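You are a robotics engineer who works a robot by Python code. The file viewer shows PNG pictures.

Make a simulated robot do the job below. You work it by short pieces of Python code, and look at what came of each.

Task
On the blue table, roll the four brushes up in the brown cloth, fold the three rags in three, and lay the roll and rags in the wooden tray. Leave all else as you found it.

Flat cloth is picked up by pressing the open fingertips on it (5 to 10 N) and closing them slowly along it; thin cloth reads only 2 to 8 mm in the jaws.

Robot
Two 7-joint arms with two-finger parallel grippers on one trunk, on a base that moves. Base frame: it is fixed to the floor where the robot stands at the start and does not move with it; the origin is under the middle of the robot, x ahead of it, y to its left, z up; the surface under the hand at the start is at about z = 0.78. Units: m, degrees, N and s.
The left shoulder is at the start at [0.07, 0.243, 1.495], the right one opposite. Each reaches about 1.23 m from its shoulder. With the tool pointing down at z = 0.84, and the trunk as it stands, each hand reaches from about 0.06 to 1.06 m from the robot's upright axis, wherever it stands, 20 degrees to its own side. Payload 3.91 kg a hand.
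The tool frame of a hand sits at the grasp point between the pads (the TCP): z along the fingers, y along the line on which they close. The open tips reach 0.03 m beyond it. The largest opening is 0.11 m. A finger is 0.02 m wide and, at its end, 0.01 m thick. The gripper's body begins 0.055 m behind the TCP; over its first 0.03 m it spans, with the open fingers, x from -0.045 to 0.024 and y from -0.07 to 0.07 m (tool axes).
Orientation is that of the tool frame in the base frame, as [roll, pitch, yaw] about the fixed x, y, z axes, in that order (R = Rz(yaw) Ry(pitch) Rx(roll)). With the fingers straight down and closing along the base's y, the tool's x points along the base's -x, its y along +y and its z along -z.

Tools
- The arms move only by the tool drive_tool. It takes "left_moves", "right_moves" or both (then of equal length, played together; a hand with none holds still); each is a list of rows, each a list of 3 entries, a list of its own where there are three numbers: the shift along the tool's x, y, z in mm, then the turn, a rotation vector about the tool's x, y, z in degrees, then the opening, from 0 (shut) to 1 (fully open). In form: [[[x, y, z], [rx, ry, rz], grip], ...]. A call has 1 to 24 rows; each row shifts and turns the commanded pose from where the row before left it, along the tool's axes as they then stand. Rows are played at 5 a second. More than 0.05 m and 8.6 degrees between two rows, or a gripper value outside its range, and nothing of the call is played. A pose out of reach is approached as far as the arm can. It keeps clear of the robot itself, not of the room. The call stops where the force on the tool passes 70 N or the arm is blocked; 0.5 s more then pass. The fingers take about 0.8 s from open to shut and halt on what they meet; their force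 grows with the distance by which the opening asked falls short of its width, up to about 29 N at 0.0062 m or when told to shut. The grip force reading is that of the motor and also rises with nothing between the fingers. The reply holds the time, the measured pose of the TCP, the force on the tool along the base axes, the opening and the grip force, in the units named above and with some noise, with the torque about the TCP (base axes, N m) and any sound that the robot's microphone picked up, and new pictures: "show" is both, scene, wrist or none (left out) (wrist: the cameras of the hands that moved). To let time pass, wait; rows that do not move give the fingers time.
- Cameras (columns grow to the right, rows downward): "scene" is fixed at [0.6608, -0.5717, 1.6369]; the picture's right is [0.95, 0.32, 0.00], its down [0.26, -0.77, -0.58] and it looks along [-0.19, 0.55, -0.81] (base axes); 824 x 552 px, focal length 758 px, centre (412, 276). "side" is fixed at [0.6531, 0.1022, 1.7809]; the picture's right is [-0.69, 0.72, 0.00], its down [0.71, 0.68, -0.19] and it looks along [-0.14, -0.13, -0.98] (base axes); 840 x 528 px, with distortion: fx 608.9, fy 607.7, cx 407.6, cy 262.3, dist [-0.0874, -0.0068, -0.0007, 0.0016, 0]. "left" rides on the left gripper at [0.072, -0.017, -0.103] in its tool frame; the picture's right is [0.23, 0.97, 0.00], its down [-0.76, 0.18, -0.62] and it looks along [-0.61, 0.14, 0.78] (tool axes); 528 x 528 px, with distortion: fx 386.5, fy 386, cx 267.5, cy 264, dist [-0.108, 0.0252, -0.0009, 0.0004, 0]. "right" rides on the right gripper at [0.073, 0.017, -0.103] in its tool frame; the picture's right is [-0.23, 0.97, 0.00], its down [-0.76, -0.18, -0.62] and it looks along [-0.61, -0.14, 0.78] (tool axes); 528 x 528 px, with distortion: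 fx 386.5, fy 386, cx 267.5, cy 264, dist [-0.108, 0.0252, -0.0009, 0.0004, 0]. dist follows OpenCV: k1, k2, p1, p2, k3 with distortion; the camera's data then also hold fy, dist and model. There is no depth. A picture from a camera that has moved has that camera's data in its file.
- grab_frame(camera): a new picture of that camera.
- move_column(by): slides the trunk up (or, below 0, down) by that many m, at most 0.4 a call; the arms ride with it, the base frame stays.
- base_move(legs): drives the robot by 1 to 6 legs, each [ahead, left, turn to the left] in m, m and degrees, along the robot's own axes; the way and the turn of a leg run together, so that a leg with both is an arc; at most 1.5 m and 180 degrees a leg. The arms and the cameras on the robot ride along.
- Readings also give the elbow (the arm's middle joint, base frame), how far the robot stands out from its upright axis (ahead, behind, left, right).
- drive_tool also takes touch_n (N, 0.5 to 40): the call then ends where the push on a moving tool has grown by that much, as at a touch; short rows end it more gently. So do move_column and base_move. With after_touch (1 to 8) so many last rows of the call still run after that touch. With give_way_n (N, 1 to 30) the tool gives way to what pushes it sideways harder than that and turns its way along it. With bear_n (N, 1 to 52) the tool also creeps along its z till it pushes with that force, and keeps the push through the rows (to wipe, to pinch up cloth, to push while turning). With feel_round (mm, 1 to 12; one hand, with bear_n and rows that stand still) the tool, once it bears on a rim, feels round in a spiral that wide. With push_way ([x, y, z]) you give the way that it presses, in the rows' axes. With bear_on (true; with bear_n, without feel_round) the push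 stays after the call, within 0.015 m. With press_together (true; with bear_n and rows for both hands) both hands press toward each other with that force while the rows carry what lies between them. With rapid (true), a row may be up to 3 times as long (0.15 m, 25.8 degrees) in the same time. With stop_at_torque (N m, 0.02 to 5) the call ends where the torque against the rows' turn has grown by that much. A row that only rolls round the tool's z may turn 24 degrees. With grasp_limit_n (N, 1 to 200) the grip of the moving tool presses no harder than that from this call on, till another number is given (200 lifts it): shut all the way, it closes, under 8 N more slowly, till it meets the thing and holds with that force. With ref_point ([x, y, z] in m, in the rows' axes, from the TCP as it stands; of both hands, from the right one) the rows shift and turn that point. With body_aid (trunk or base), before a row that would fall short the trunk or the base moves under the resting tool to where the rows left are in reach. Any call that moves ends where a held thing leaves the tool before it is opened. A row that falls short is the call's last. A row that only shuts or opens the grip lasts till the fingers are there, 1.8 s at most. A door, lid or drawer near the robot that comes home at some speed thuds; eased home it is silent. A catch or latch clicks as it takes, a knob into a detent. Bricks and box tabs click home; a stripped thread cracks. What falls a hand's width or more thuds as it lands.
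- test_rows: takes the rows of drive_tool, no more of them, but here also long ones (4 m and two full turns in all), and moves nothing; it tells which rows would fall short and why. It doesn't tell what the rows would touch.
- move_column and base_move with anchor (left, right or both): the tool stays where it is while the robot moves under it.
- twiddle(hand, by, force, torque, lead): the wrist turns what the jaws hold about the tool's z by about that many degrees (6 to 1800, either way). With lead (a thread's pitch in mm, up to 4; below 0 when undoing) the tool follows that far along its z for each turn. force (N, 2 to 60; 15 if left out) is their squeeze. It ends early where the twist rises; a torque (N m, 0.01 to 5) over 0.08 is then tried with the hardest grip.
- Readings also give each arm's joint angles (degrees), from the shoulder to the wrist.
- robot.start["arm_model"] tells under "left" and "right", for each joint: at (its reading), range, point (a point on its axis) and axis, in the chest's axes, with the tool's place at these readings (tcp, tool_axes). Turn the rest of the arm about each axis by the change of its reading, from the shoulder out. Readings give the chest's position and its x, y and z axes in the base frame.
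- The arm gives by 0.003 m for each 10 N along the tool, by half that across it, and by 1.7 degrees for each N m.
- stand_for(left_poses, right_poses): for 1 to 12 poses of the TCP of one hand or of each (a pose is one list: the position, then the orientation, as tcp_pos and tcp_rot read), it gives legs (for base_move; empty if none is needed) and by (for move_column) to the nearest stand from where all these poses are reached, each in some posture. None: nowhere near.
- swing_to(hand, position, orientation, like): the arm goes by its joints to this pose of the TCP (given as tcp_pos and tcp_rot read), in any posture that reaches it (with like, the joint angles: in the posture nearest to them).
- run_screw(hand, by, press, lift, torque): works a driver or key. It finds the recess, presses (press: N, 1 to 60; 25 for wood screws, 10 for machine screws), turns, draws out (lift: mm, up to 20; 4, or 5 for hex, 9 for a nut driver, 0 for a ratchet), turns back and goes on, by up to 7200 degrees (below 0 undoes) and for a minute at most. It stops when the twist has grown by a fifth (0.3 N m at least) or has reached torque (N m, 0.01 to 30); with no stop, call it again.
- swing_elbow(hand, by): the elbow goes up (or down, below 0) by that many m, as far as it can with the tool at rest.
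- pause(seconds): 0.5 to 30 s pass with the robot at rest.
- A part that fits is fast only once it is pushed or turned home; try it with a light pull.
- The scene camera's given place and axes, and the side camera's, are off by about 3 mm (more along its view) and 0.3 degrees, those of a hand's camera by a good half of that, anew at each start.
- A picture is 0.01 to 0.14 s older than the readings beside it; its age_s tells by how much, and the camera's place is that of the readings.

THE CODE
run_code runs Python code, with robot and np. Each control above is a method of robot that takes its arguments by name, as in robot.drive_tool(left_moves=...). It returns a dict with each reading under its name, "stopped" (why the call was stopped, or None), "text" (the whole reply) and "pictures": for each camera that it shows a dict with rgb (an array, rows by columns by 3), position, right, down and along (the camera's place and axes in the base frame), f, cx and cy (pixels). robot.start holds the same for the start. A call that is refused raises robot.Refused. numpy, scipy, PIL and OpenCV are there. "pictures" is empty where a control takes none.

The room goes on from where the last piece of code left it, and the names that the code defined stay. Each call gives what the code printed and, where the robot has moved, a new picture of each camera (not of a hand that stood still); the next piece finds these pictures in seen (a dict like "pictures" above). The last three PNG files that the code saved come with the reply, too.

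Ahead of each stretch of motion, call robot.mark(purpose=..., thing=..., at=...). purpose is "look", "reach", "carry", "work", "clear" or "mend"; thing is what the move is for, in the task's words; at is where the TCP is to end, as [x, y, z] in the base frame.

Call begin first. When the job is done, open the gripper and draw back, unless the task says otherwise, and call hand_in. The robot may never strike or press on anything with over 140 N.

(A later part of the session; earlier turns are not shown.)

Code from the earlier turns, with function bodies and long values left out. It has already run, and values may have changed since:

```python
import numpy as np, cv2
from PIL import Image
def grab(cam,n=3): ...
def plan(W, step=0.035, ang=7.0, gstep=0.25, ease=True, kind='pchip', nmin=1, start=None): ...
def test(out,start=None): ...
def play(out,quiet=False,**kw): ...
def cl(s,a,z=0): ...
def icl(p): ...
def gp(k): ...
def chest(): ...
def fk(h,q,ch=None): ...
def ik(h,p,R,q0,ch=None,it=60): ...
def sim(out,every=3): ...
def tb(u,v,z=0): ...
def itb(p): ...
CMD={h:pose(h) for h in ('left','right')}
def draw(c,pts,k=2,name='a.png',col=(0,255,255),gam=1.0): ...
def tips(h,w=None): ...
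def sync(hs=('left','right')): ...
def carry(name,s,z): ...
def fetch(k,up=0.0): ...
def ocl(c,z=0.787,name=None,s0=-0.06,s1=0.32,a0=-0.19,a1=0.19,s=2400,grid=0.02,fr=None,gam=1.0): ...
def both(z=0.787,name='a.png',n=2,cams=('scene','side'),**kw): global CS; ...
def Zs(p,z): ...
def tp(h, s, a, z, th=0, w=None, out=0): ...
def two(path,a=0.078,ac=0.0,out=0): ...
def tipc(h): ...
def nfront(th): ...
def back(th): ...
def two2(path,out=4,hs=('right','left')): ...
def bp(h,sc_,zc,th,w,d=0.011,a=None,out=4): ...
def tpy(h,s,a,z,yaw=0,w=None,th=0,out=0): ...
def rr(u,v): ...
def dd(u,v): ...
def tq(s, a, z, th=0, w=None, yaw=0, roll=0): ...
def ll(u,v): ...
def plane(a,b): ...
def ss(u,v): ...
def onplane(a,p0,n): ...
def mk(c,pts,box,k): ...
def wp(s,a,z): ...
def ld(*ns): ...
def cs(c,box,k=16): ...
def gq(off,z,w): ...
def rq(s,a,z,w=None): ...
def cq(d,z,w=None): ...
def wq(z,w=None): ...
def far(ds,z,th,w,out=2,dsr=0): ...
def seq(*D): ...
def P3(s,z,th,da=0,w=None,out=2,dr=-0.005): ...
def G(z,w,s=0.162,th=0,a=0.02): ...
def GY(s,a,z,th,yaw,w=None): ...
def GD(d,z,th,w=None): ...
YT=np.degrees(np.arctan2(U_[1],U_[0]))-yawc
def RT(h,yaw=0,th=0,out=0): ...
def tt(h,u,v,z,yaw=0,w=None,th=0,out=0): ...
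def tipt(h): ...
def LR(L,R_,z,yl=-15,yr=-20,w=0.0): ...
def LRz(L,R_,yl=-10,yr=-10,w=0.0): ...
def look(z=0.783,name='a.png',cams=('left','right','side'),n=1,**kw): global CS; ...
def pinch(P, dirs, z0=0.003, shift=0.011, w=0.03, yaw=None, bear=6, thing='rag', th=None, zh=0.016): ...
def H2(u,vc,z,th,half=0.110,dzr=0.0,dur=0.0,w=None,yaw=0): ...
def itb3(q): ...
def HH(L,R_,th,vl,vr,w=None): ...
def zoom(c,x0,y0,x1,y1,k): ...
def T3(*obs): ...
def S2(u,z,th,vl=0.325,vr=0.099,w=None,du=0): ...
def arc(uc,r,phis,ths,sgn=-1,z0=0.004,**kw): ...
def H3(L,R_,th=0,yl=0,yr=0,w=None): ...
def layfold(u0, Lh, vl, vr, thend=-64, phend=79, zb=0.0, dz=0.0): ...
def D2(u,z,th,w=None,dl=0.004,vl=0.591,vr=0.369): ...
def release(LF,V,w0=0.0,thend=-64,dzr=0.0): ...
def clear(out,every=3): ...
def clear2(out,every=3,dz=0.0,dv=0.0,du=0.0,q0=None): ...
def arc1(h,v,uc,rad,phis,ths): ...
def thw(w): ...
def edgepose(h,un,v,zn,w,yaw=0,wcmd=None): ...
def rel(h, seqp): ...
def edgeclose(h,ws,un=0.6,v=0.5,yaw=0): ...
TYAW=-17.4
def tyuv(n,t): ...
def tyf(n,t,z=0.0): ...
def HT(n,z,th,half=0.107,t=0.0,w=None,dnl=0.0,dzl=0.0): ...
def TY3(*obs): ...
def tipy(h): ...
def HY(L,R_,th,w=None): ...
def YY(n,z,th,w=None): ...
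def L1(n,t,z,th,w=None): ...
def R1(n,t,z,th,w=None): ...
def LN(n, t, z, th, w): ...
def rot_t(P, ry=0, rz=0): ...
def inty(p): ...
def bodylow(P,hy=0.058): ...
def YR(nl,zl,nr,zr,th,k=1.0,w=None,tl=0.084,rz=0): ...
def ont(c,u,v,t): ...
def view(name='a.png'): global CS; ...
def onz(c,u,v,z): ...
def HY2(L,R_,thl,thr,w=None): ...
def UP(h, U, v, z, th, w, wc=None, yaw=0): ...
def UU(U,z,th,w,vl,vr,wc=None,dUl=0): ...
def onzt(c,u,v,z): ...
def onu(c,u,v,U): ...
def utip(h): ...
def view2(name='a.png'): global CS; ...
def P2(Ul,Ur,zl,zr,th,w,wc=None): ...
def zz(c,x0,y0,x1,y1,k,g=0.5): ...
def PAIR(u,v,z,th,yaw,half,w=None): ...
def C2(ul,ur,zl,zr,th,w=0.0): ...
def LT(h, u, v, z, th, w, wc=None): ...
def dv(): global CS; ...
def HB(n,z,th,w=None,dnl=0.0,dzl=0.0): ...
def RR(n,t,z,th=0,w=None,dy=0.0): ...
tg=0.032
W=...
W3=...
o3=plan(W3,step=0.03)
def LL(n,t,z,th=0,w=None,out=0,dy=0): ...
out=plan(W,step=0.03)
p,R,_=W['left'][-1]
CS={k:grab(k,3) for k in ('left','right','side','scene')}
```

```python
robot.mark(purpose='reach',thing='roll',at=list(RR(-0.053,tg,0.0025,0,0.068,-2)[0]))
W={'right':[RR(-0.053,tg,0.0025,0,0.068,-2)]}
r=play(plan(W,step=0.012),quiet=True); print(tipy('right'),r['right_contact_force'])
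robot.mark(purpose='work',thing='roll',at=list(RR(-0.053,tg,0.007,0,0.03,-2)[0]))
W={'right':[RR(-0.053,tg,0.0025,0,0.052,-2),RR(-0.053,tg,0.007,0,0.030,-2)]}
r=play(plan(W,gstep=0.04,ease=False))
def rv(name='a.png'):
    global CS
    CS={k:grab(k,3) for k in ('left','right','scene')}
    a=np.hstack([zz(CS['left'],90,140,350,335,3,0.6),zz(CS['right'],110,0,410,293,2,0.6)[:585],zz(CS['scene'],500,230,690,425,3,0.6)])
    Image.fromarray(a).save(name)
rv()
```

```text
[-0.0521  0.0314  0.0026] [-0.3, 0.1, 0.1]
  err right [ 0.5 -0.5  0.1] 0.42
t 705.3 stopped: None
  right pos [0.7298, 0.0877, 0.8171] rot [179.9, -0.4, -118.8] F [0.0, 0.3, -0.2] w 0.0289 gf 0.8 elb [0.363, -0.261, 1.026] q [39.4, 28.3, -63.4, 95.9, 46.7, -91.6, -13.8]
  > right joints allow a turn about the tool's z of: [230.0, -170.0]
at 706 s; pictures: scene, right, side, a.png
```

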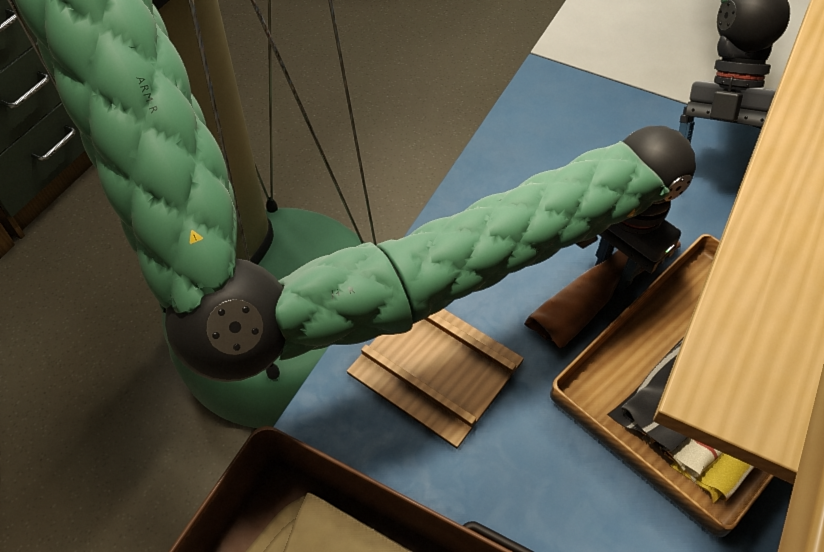

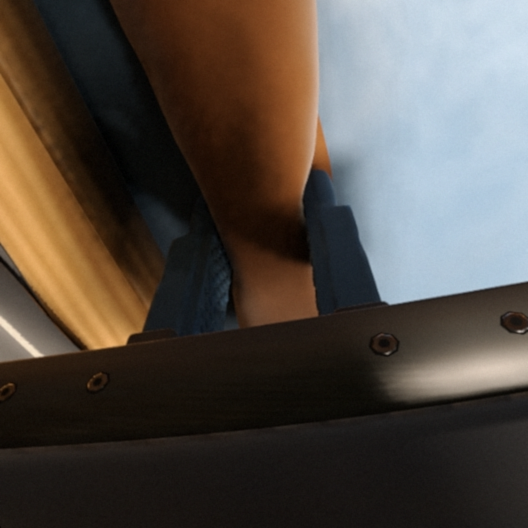

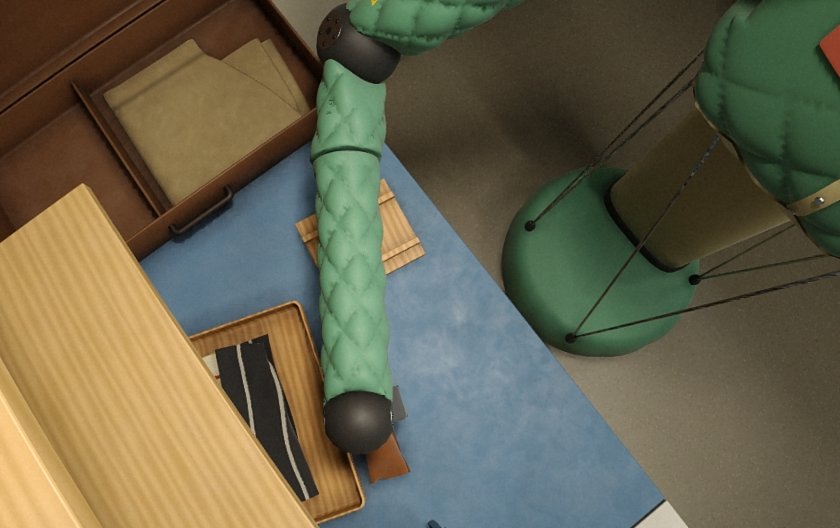

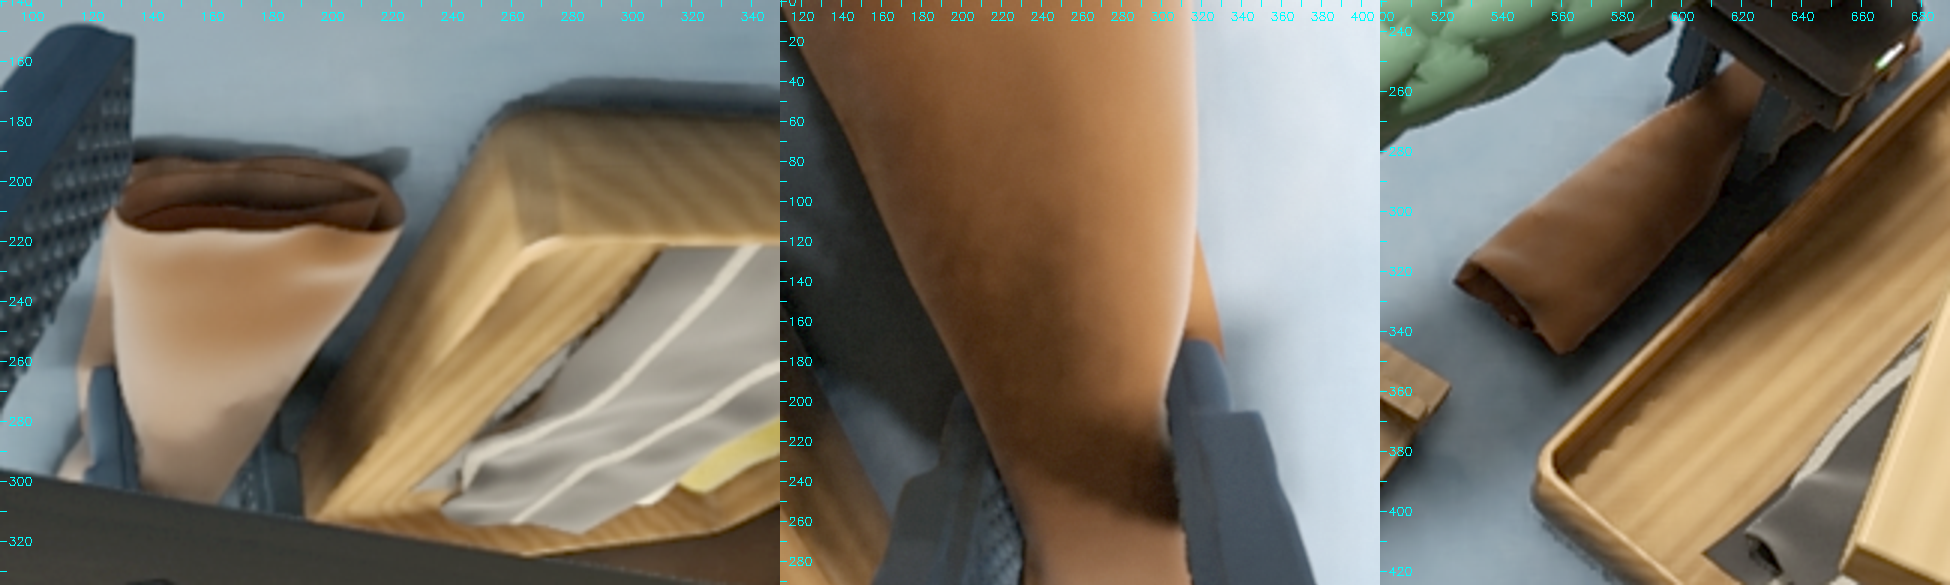

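```python
robot.mark(purpose='work',thing='roll',at=list(CMD['right'][0]))
out={'right':[(CMD['right'][0],CMD['right'][1],0.0)]}
r=play(out,grasp_limit_n=6)
rv()
```

```text
err right [ 0.9 -0.7  0.3] 0.25
t 706.1 stopped: None
  right pos [0.7302, 0.0875, 0.8173] rot [179.8, -0.1, -118.8] F [-0.1, 0.2, 0.1] w 0.0278 gf 6.0 elb [0.363, -0.261, 1.026] q [39.4, 28.4, -63.2, 95.9, 46.8, -91.4, -13.9]
  > right joints allow a turn about the tool's z of: [230.0, -170.0]
at 707 s; pictures: scene, side, a.png
```

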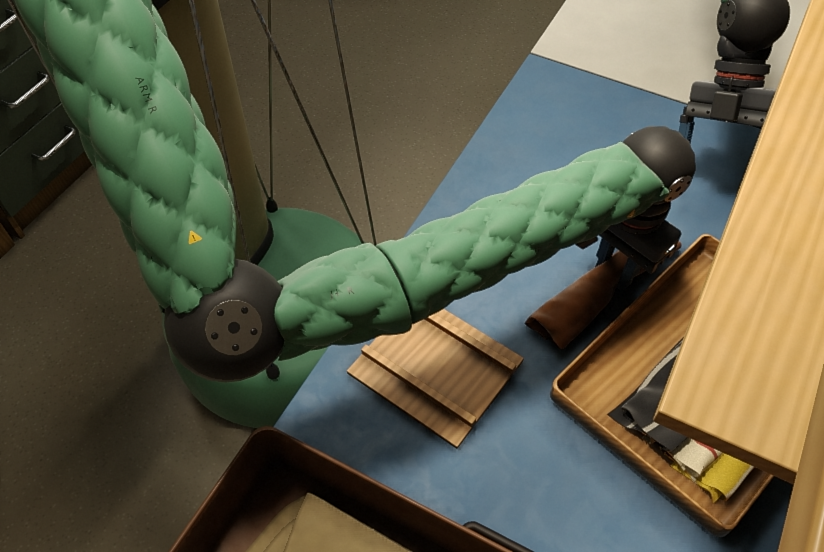

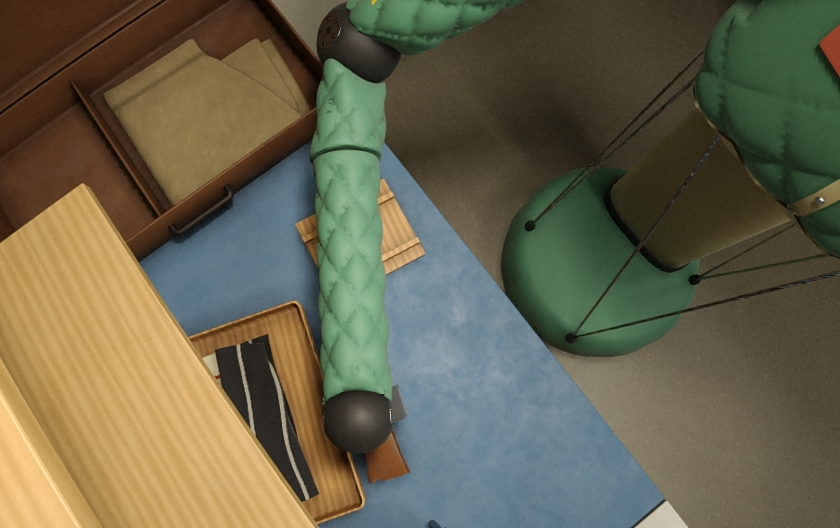

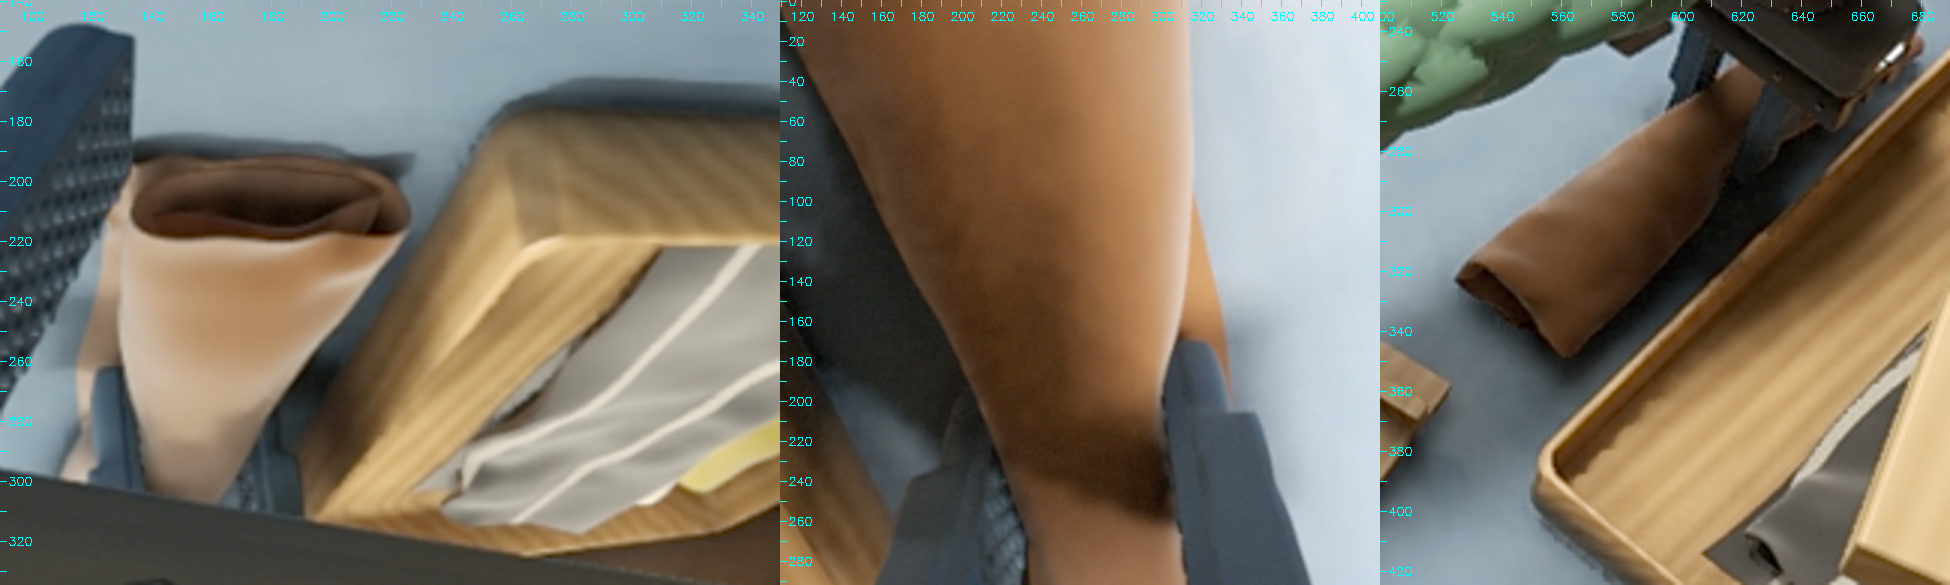

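```python
W={'right':[RR(-0.053,tg,0.024,2,0.0,-2)]}
robot.mark(purpose='carry',thing='roll',at=list(RR(0.04,0.017,0.014,0,0.0)[0]))
r=play(plan(W,step=0.006))
rv()
```

```text
err right [ 1.  -1.3  0. ] 0.2
t 708.0 stopped: None
  right pos [0.7312, 0.0864, 0.834] rot [177.8, 0.0, -118.7] F [-0.1, 0.4, 0.2] w 0.0153 gf 6.6 elb [0.367, -0.263, 1.03] q [40.0, 28.5, -62.2, 96.4, 49.4, -93.2, -14.2]
  > right joints allow a turn about the tool's z of: [230.0, -170.0]
at 708 s; pictures: scene, right, side, a.png
```

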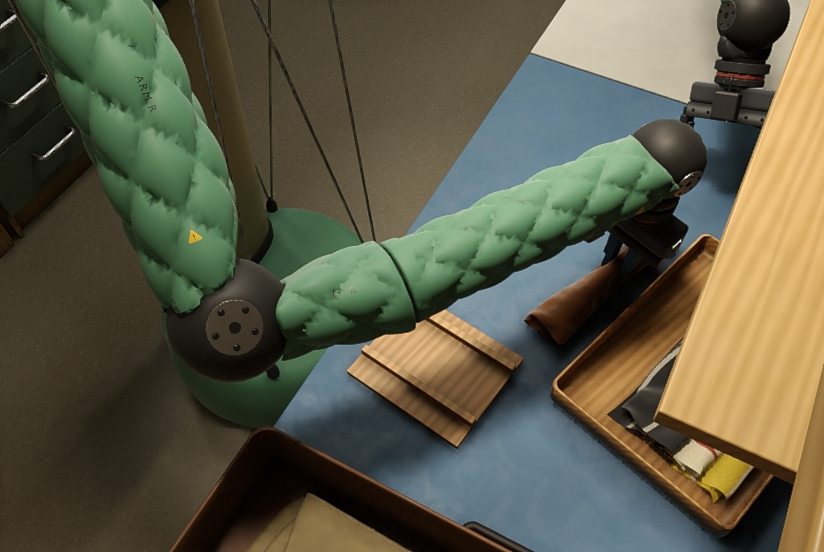

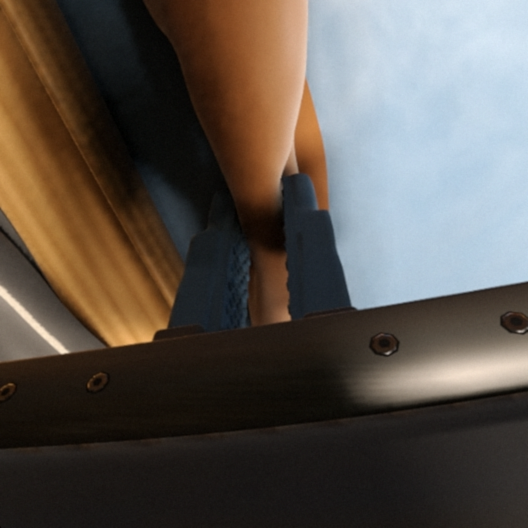

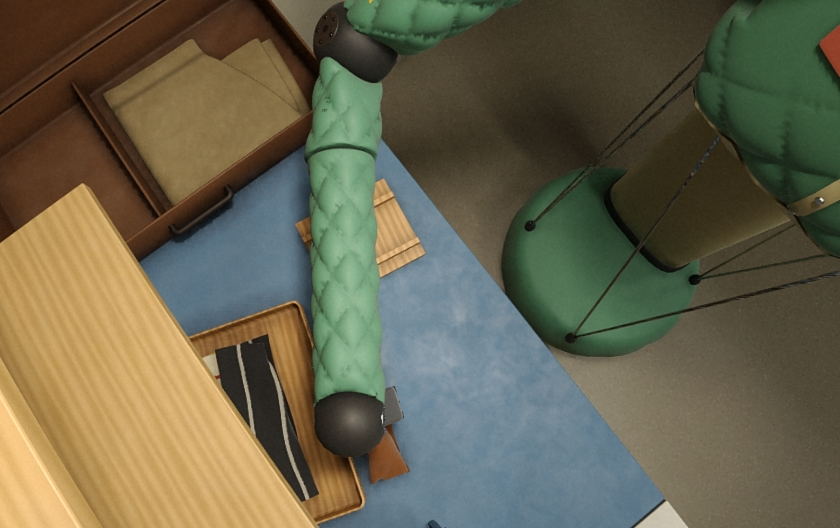

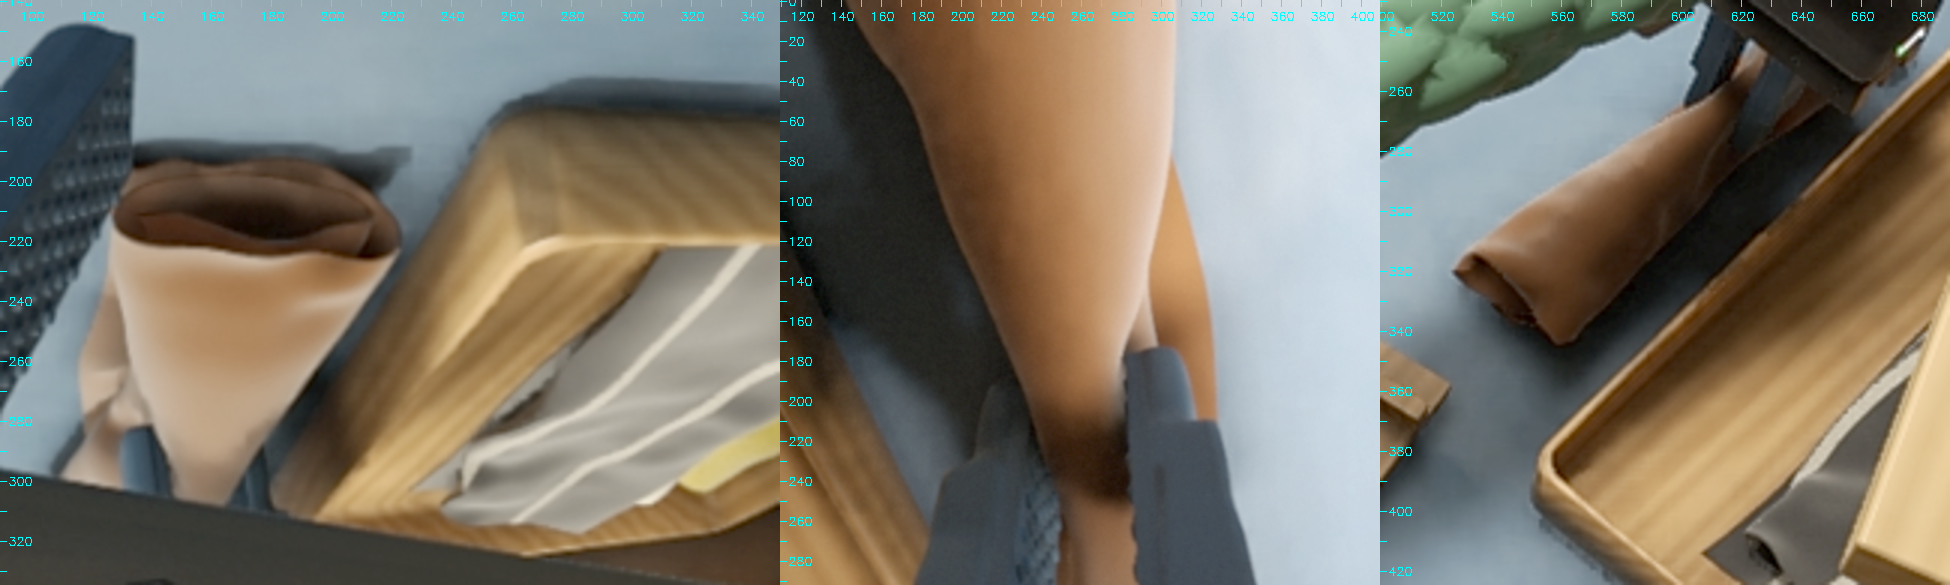

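```python
W={'right':[RR(-0.052,0.030,0.045,5,0.0,-1.5),RR(-0.042,0.027,0.060,10,0.0,-1)]}
r=play(plan(W,step=0.010))
rv()
```

```text
err right [ 1.  -0.3  0.2] 0.14
t 709.8 stopped: None
  right pos [0.7425, 0.0761, 0.8697] rot [170.0, -0.1, -117.6] F [-0.1, 0.6, -1.2] w 0.0153 gf 6.9 elb [0.381, -0.264, 1.043] q [42.0, 28.2, -59.2, 94.4, 58.4, -98.1, -17.5]
  > right joints allow a turn about the tool's z of: [200.0, -160.0]
at 710 s; pictures: scene, right, side, a.png
```

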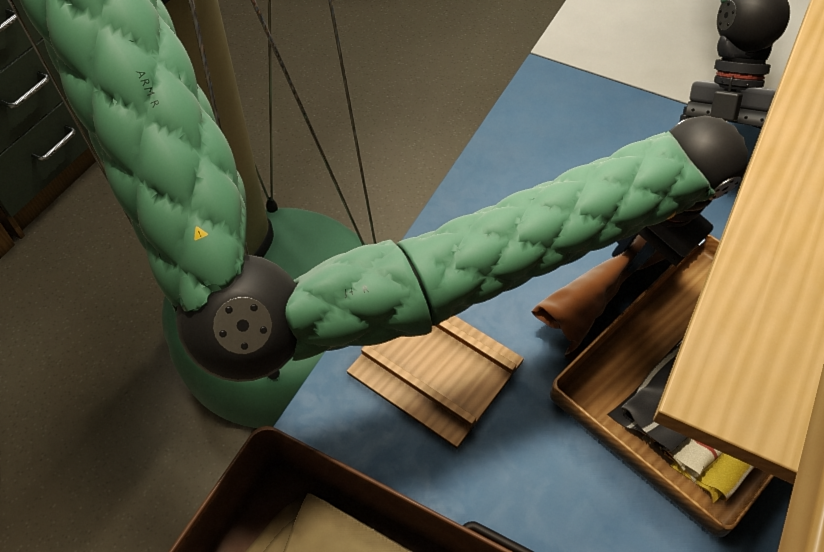

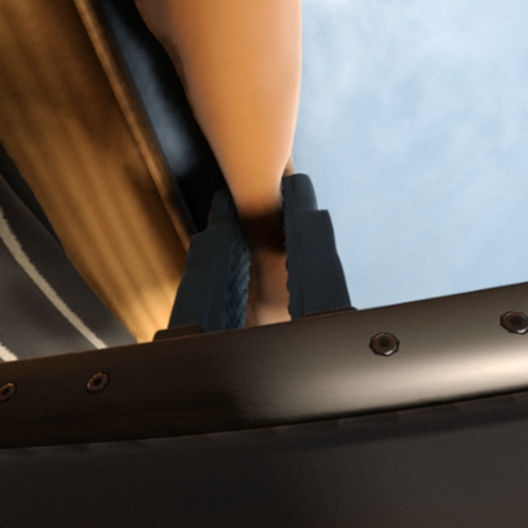

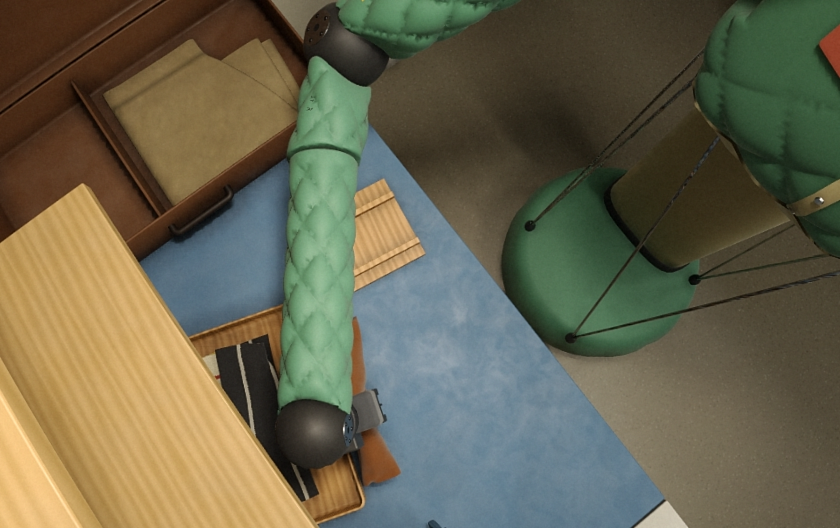

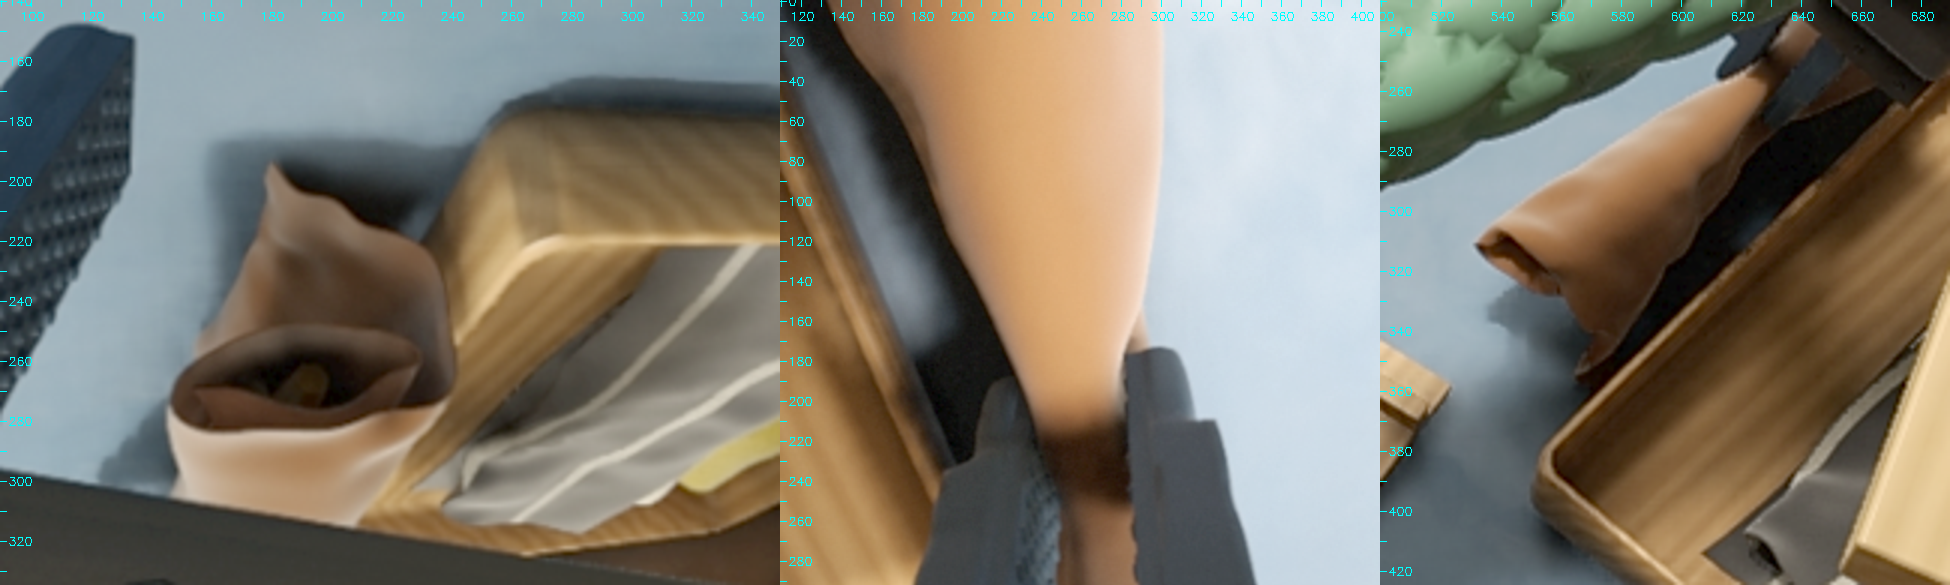

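```python
print([ont(CS['left'],*p,0.137) for p in [(200,248),(200,283),(147,275),(240,268),(230,221),(181,194)]])
print([ont(CS['scene'],*p,-0.116) for p in [(532,311),(543,308),(556,328),(560,325),(566,355)]])
```

```text
[array([-0.036,  0.137,  0.038]), array([-0.039,  0.137,  0.061]), array([-0.07 ,  0.137,  0.054]), array([-0.012,  0.137,  0.052]), array([-0.013,  0.137,  0.019]), array([-0.043,  0.137, -0.001])]
[array([-0.082, -0.116,  0.052]), array([-0.068, -0.116,  0.074]), array([-0.044, -0.116,  0.056]), array([-0.04 , -0.116,  0.067]), array([-0.02 , -0.116,  0.018])]
at 710 s; pictures: none, as the robot has not moved
```

```python
W={'right':[RR(-0.005,0.022,0.060,16,0.0,0.5),RR(0.028,0.019,0.056,16,0.0,2),RR(0.044,0.018,0.044,10,0.0,2)]}
out=plan(W,step=0.012)
clear2(out,every=2); test(out)
r=play(out)
print(tipy('right'))
def rv(name='a.png'):
    global CS
    CS={k:grab(k,3) for k in ('left','right','scene','side')}
    a=np.hstack([zz(CS['left'],170,150,430,345,3,0.6),zz(CS['right'],110,0,410,293,2,0.6)[:585],zz(CS['scene'],530,260,720,455,3,0.6)])
    Image.fromarray(a).save(name)
rv()
```

```text
right 0 elb [ 0.425 -0.191  1.044] wr [0.76  0.181 1.056] dmin 0.084 s 1.0 [ 43.  27. -59.  91.  60. -98. -19.] 0.0
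right 2 elb [ 0.435 -0.183  1.049] wr [0.791 0.169 1.053] dmin 0.082 s 1.0 [ 44.  27. -58.  87.  63. -99. -23.] 0.0
right 4 elb [ 0.444 -0.178  1.055] wr [0.813 0.161 1.051] dmin 0.084 s 0.925 [  45.   26.  -58.   84.   64. -100.  -26.] 0.0
right 6 elb [ 0.453 -0.172  1.062] wr [0.833 0.154 1.048] dmin 0.085 s 0.875 [ 46.  25. -58.  80.  64. -99. -29.] 0.0
right 8 elb [ 0.454 -0.173  1.063] wr [0.834 0.152 1.043] dmin 0.09 s 0.875 [ 46.  25. -59.  80.  61. -96. -30.] 0.0
right 9 elb [ 0.453 -0.175  1.063] wr [0.831 0.152 1.041] dmin 0.092 s 0.875 [ 46.  26. -59.  80.  59. -95. -30.] 0.0
every row is in reach
  err right [ 0.4 -0.5 -0.3] 0.44
t 712.4 stopped: None
  right pos [0.8148, 0.0294, 0.8532] rot [169.7, -0.3, -114.6] F [-0.4, 0.6, -1.0] w 0.0153 gf 7.2 elb [0.4131, -0.251, 1.063] q [46.0, 26.2, -59.0, 82.0, 59.3, -96.0, -29.1]
  > right joints allow a turn about the tool's z of: [230.0, -140.0]
[0.0444 0.0176 0.0437]
at 713 s; pictures: scene, right, side, a.png
```

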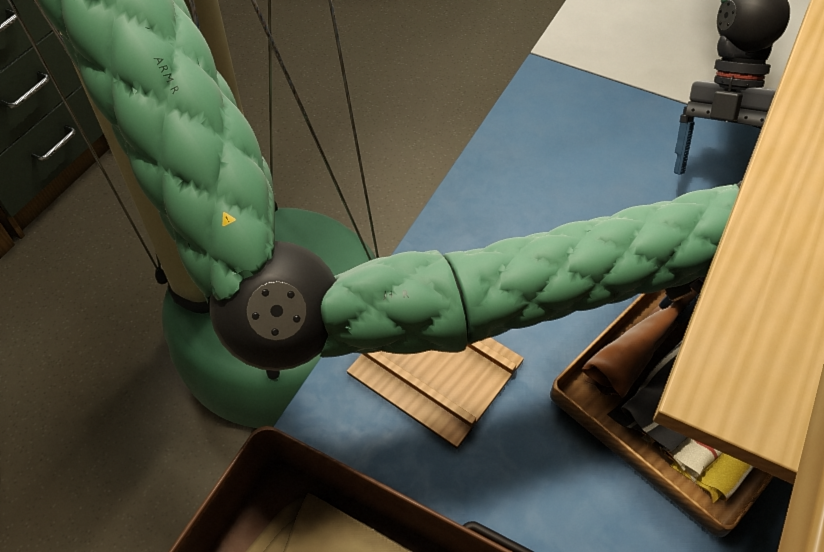

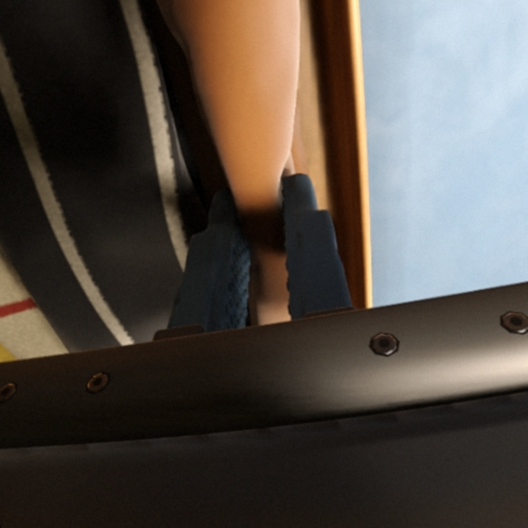

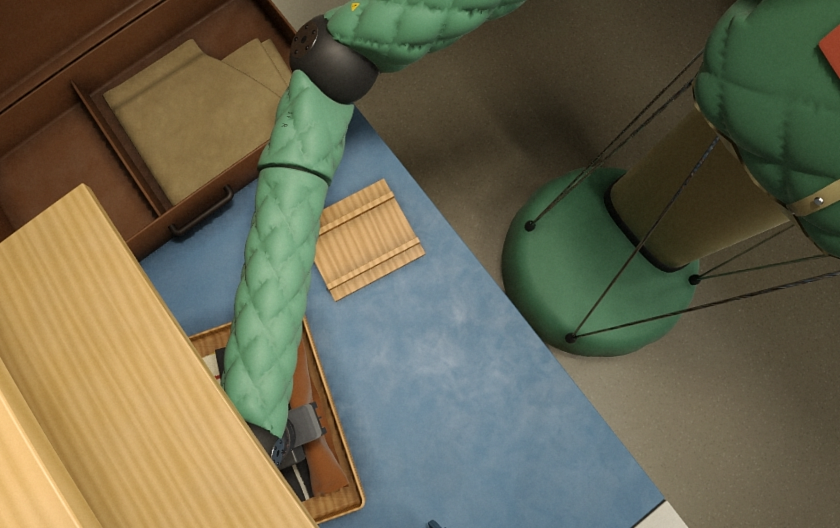

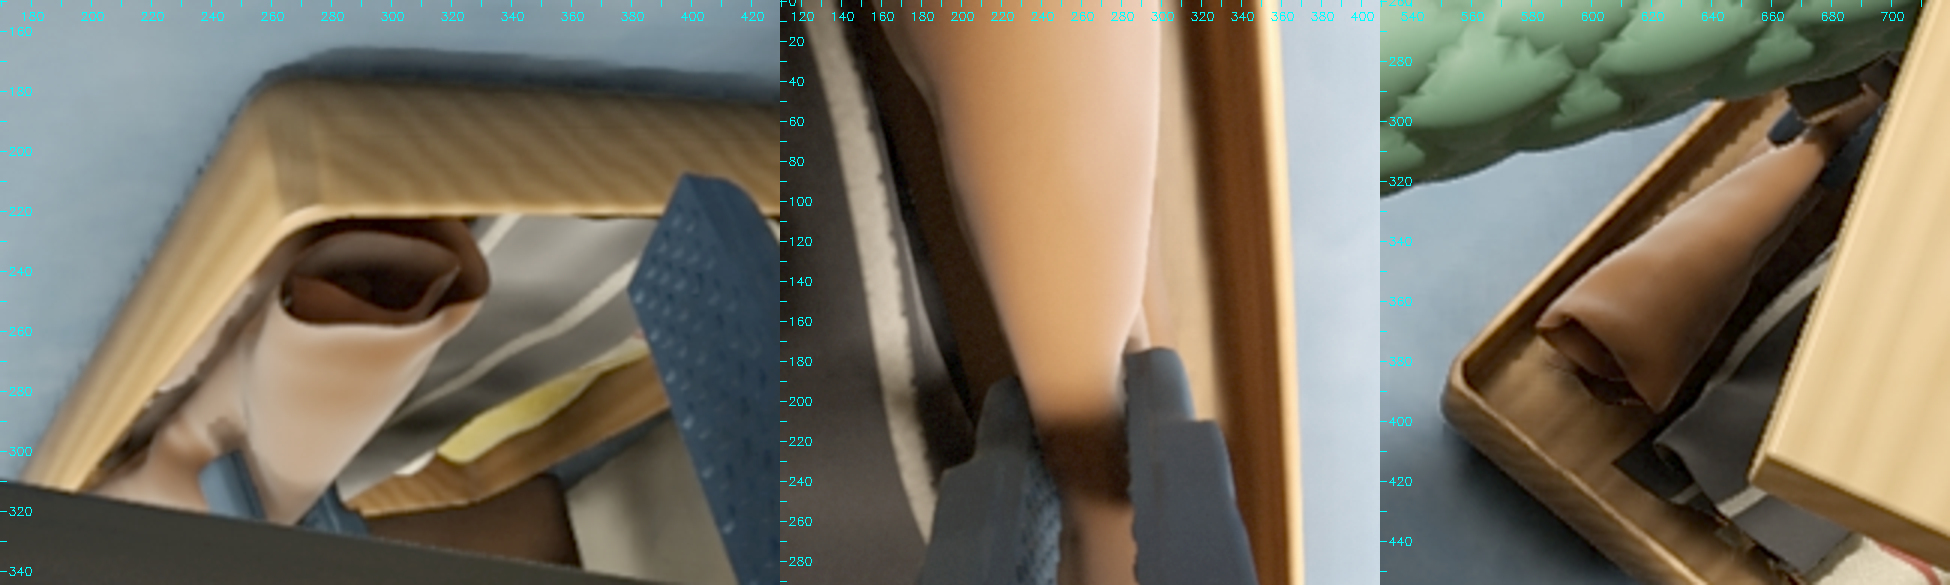

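```python
print([ont(CS['left'],*p,0.123) for p in [(263,245),(332,243),(295,258),(295,226)]],[onz(CS['left'],*p,0.007) for p in [(246,258),(232,278),(212,292)]])
print([ont(CS['scene'],*p,-0.128) for p in [(582,367),(594,365),(614,385),(624,396),(600,389)]])
Image.fromarray(np.hstack([zz(CS['left'],190,200,350,330,6,0.5),zz(CS['scene'],560,320,690,450,6,0.5)])).save('a.png')
Image.fromarray(ocl(CS['side'],0.815,s0=-0.03,s1=0.12,a0=-0.19,a1=0.19,s=4000,fr=tyf,gam=0.8,grid=0.02)).save('b.png')
```

```text
[array([0.014, 0.123, 0.031]), array([0.073, 0.123, 0.031]), array([0.037, 0.123, 0.042]), array([0.044, 0.123, 0.016])] [array([0.035, 0.037, 0.007]), array([ 0.038, -0.021,  0.007]), array([ 0.028, -0.069,  0.007])]
[array([ 0.01 , -0.128,  0.041]), array([ 0.023, -0.128,  0.062]), array([ 0.054, -0.128,  0.054]), array([ 0.07 , -0.128,  0.049]), array([ 0.041, -0.128,  0.026])]
at 713 s; pictures: a.png, b.png
```

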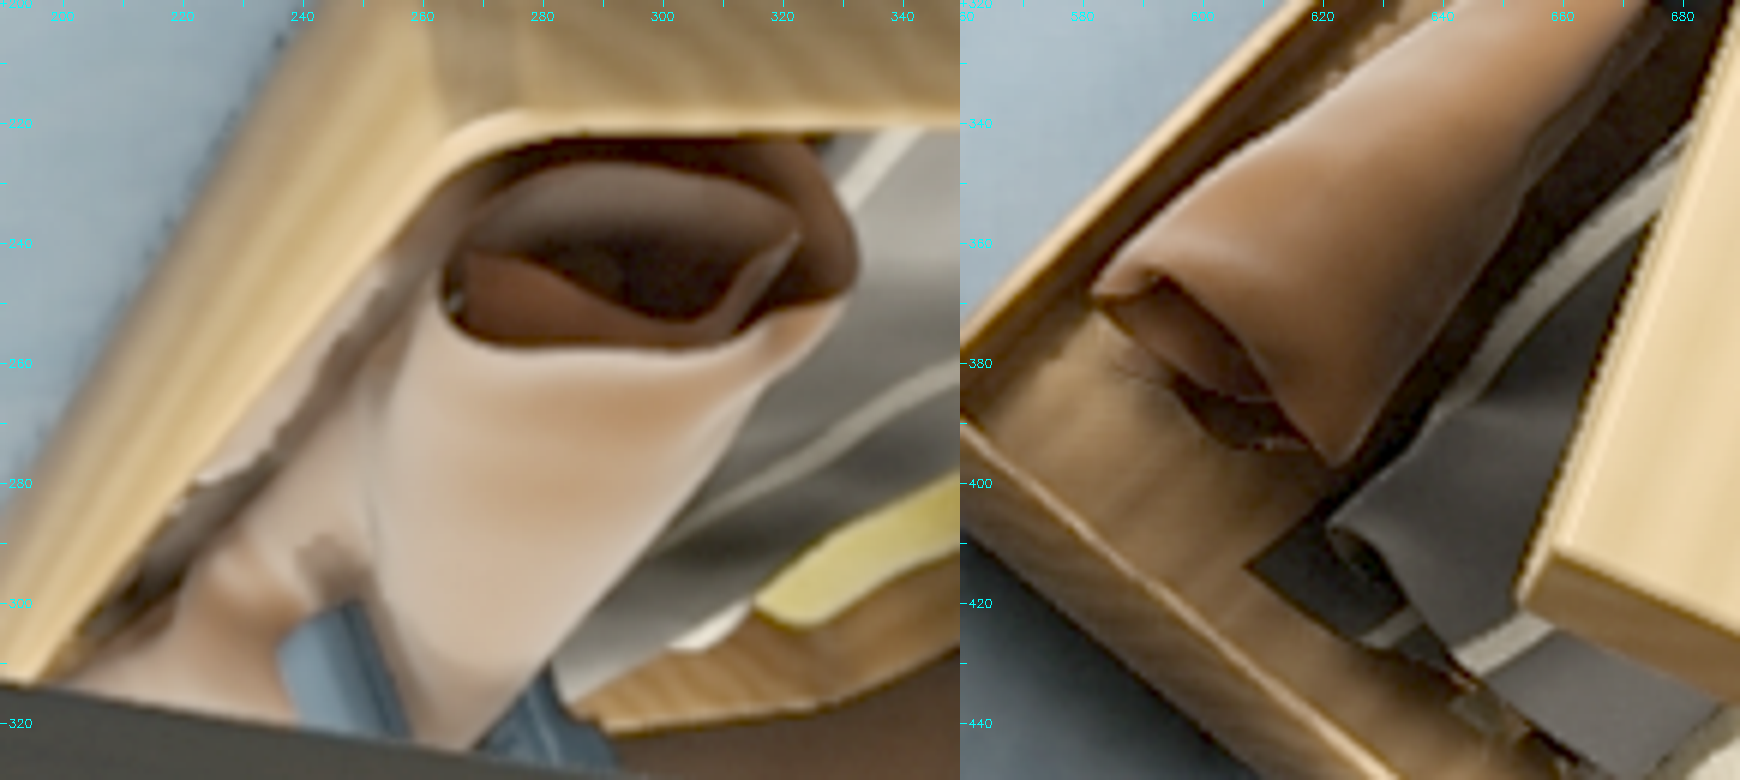

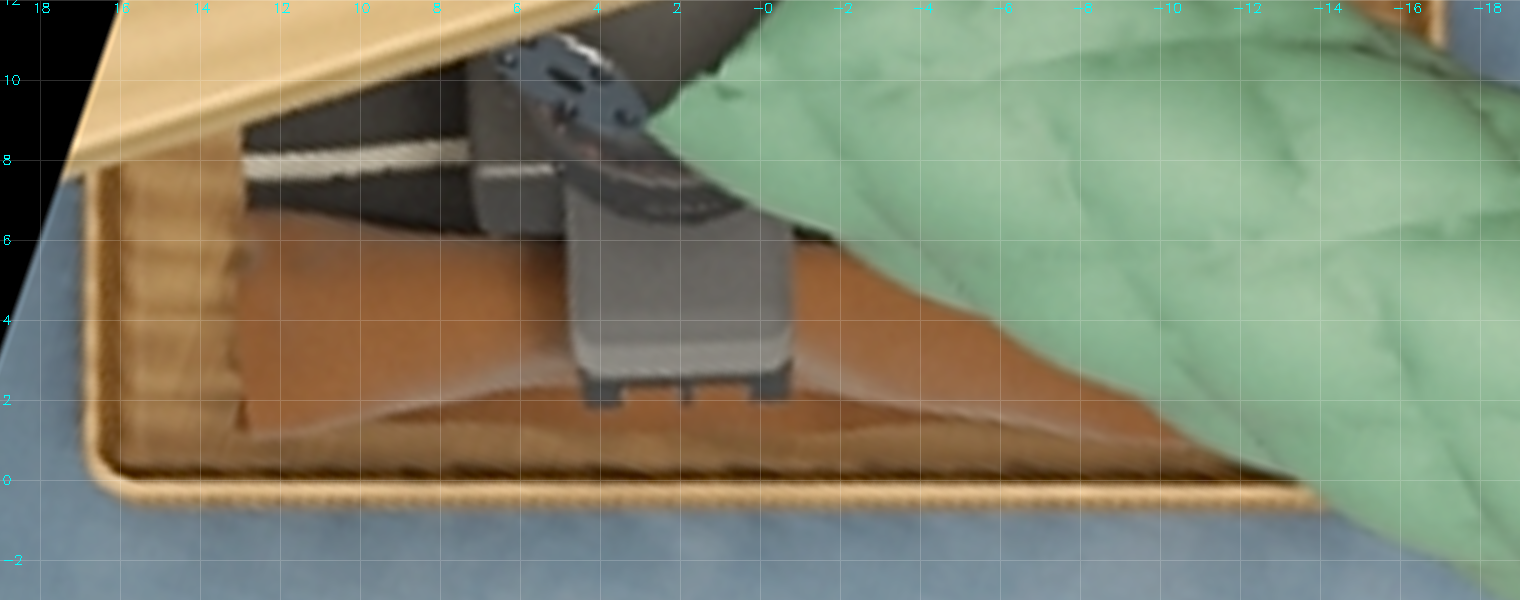

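```python
W={'right':[RR(0.043,0.0175,0.032,6,0.0,2),RR(0.0415,0.0175,0.019,2,0.0,1.5)]}
robot.mark(purpose='carry',thing='roll',at=list(W['right'][-1][0]))
r=play(plan(W,step=0.005),touch_n=4)
print(tipy('right'))
rv()
```

```text
err right [ 2.5 -1.4  6.3] 1.14
t 714.4 stopped: stopped in row 7 (right hand): the force on the tool changed by as much as was asked; the commanded pose now lies on the row's line, as far along as the tool got
  right pos [0.8107, 0.0309, 0.8353] rot [176.9, -0.2, -115.0] F [-0.1, 0.1, 0.2] w 0.0153 gf 7.0 elb [0.4, -0.259, 1.055] q [44.6, 27.3, -60.6, 85.0, 52.9, -91.3, -26.8]
  > right joints allow a turn about the tool's z of: [240.0, -150.0]
  > stopped in row 7 (right hand): the force on the tool changed by as much as was asked; the commanded pose now lies on the row's line, as far along as the tool got
[0.0439 0.0172 0.0253]
at 715 s; pictures: scene, right, side, a.png
```

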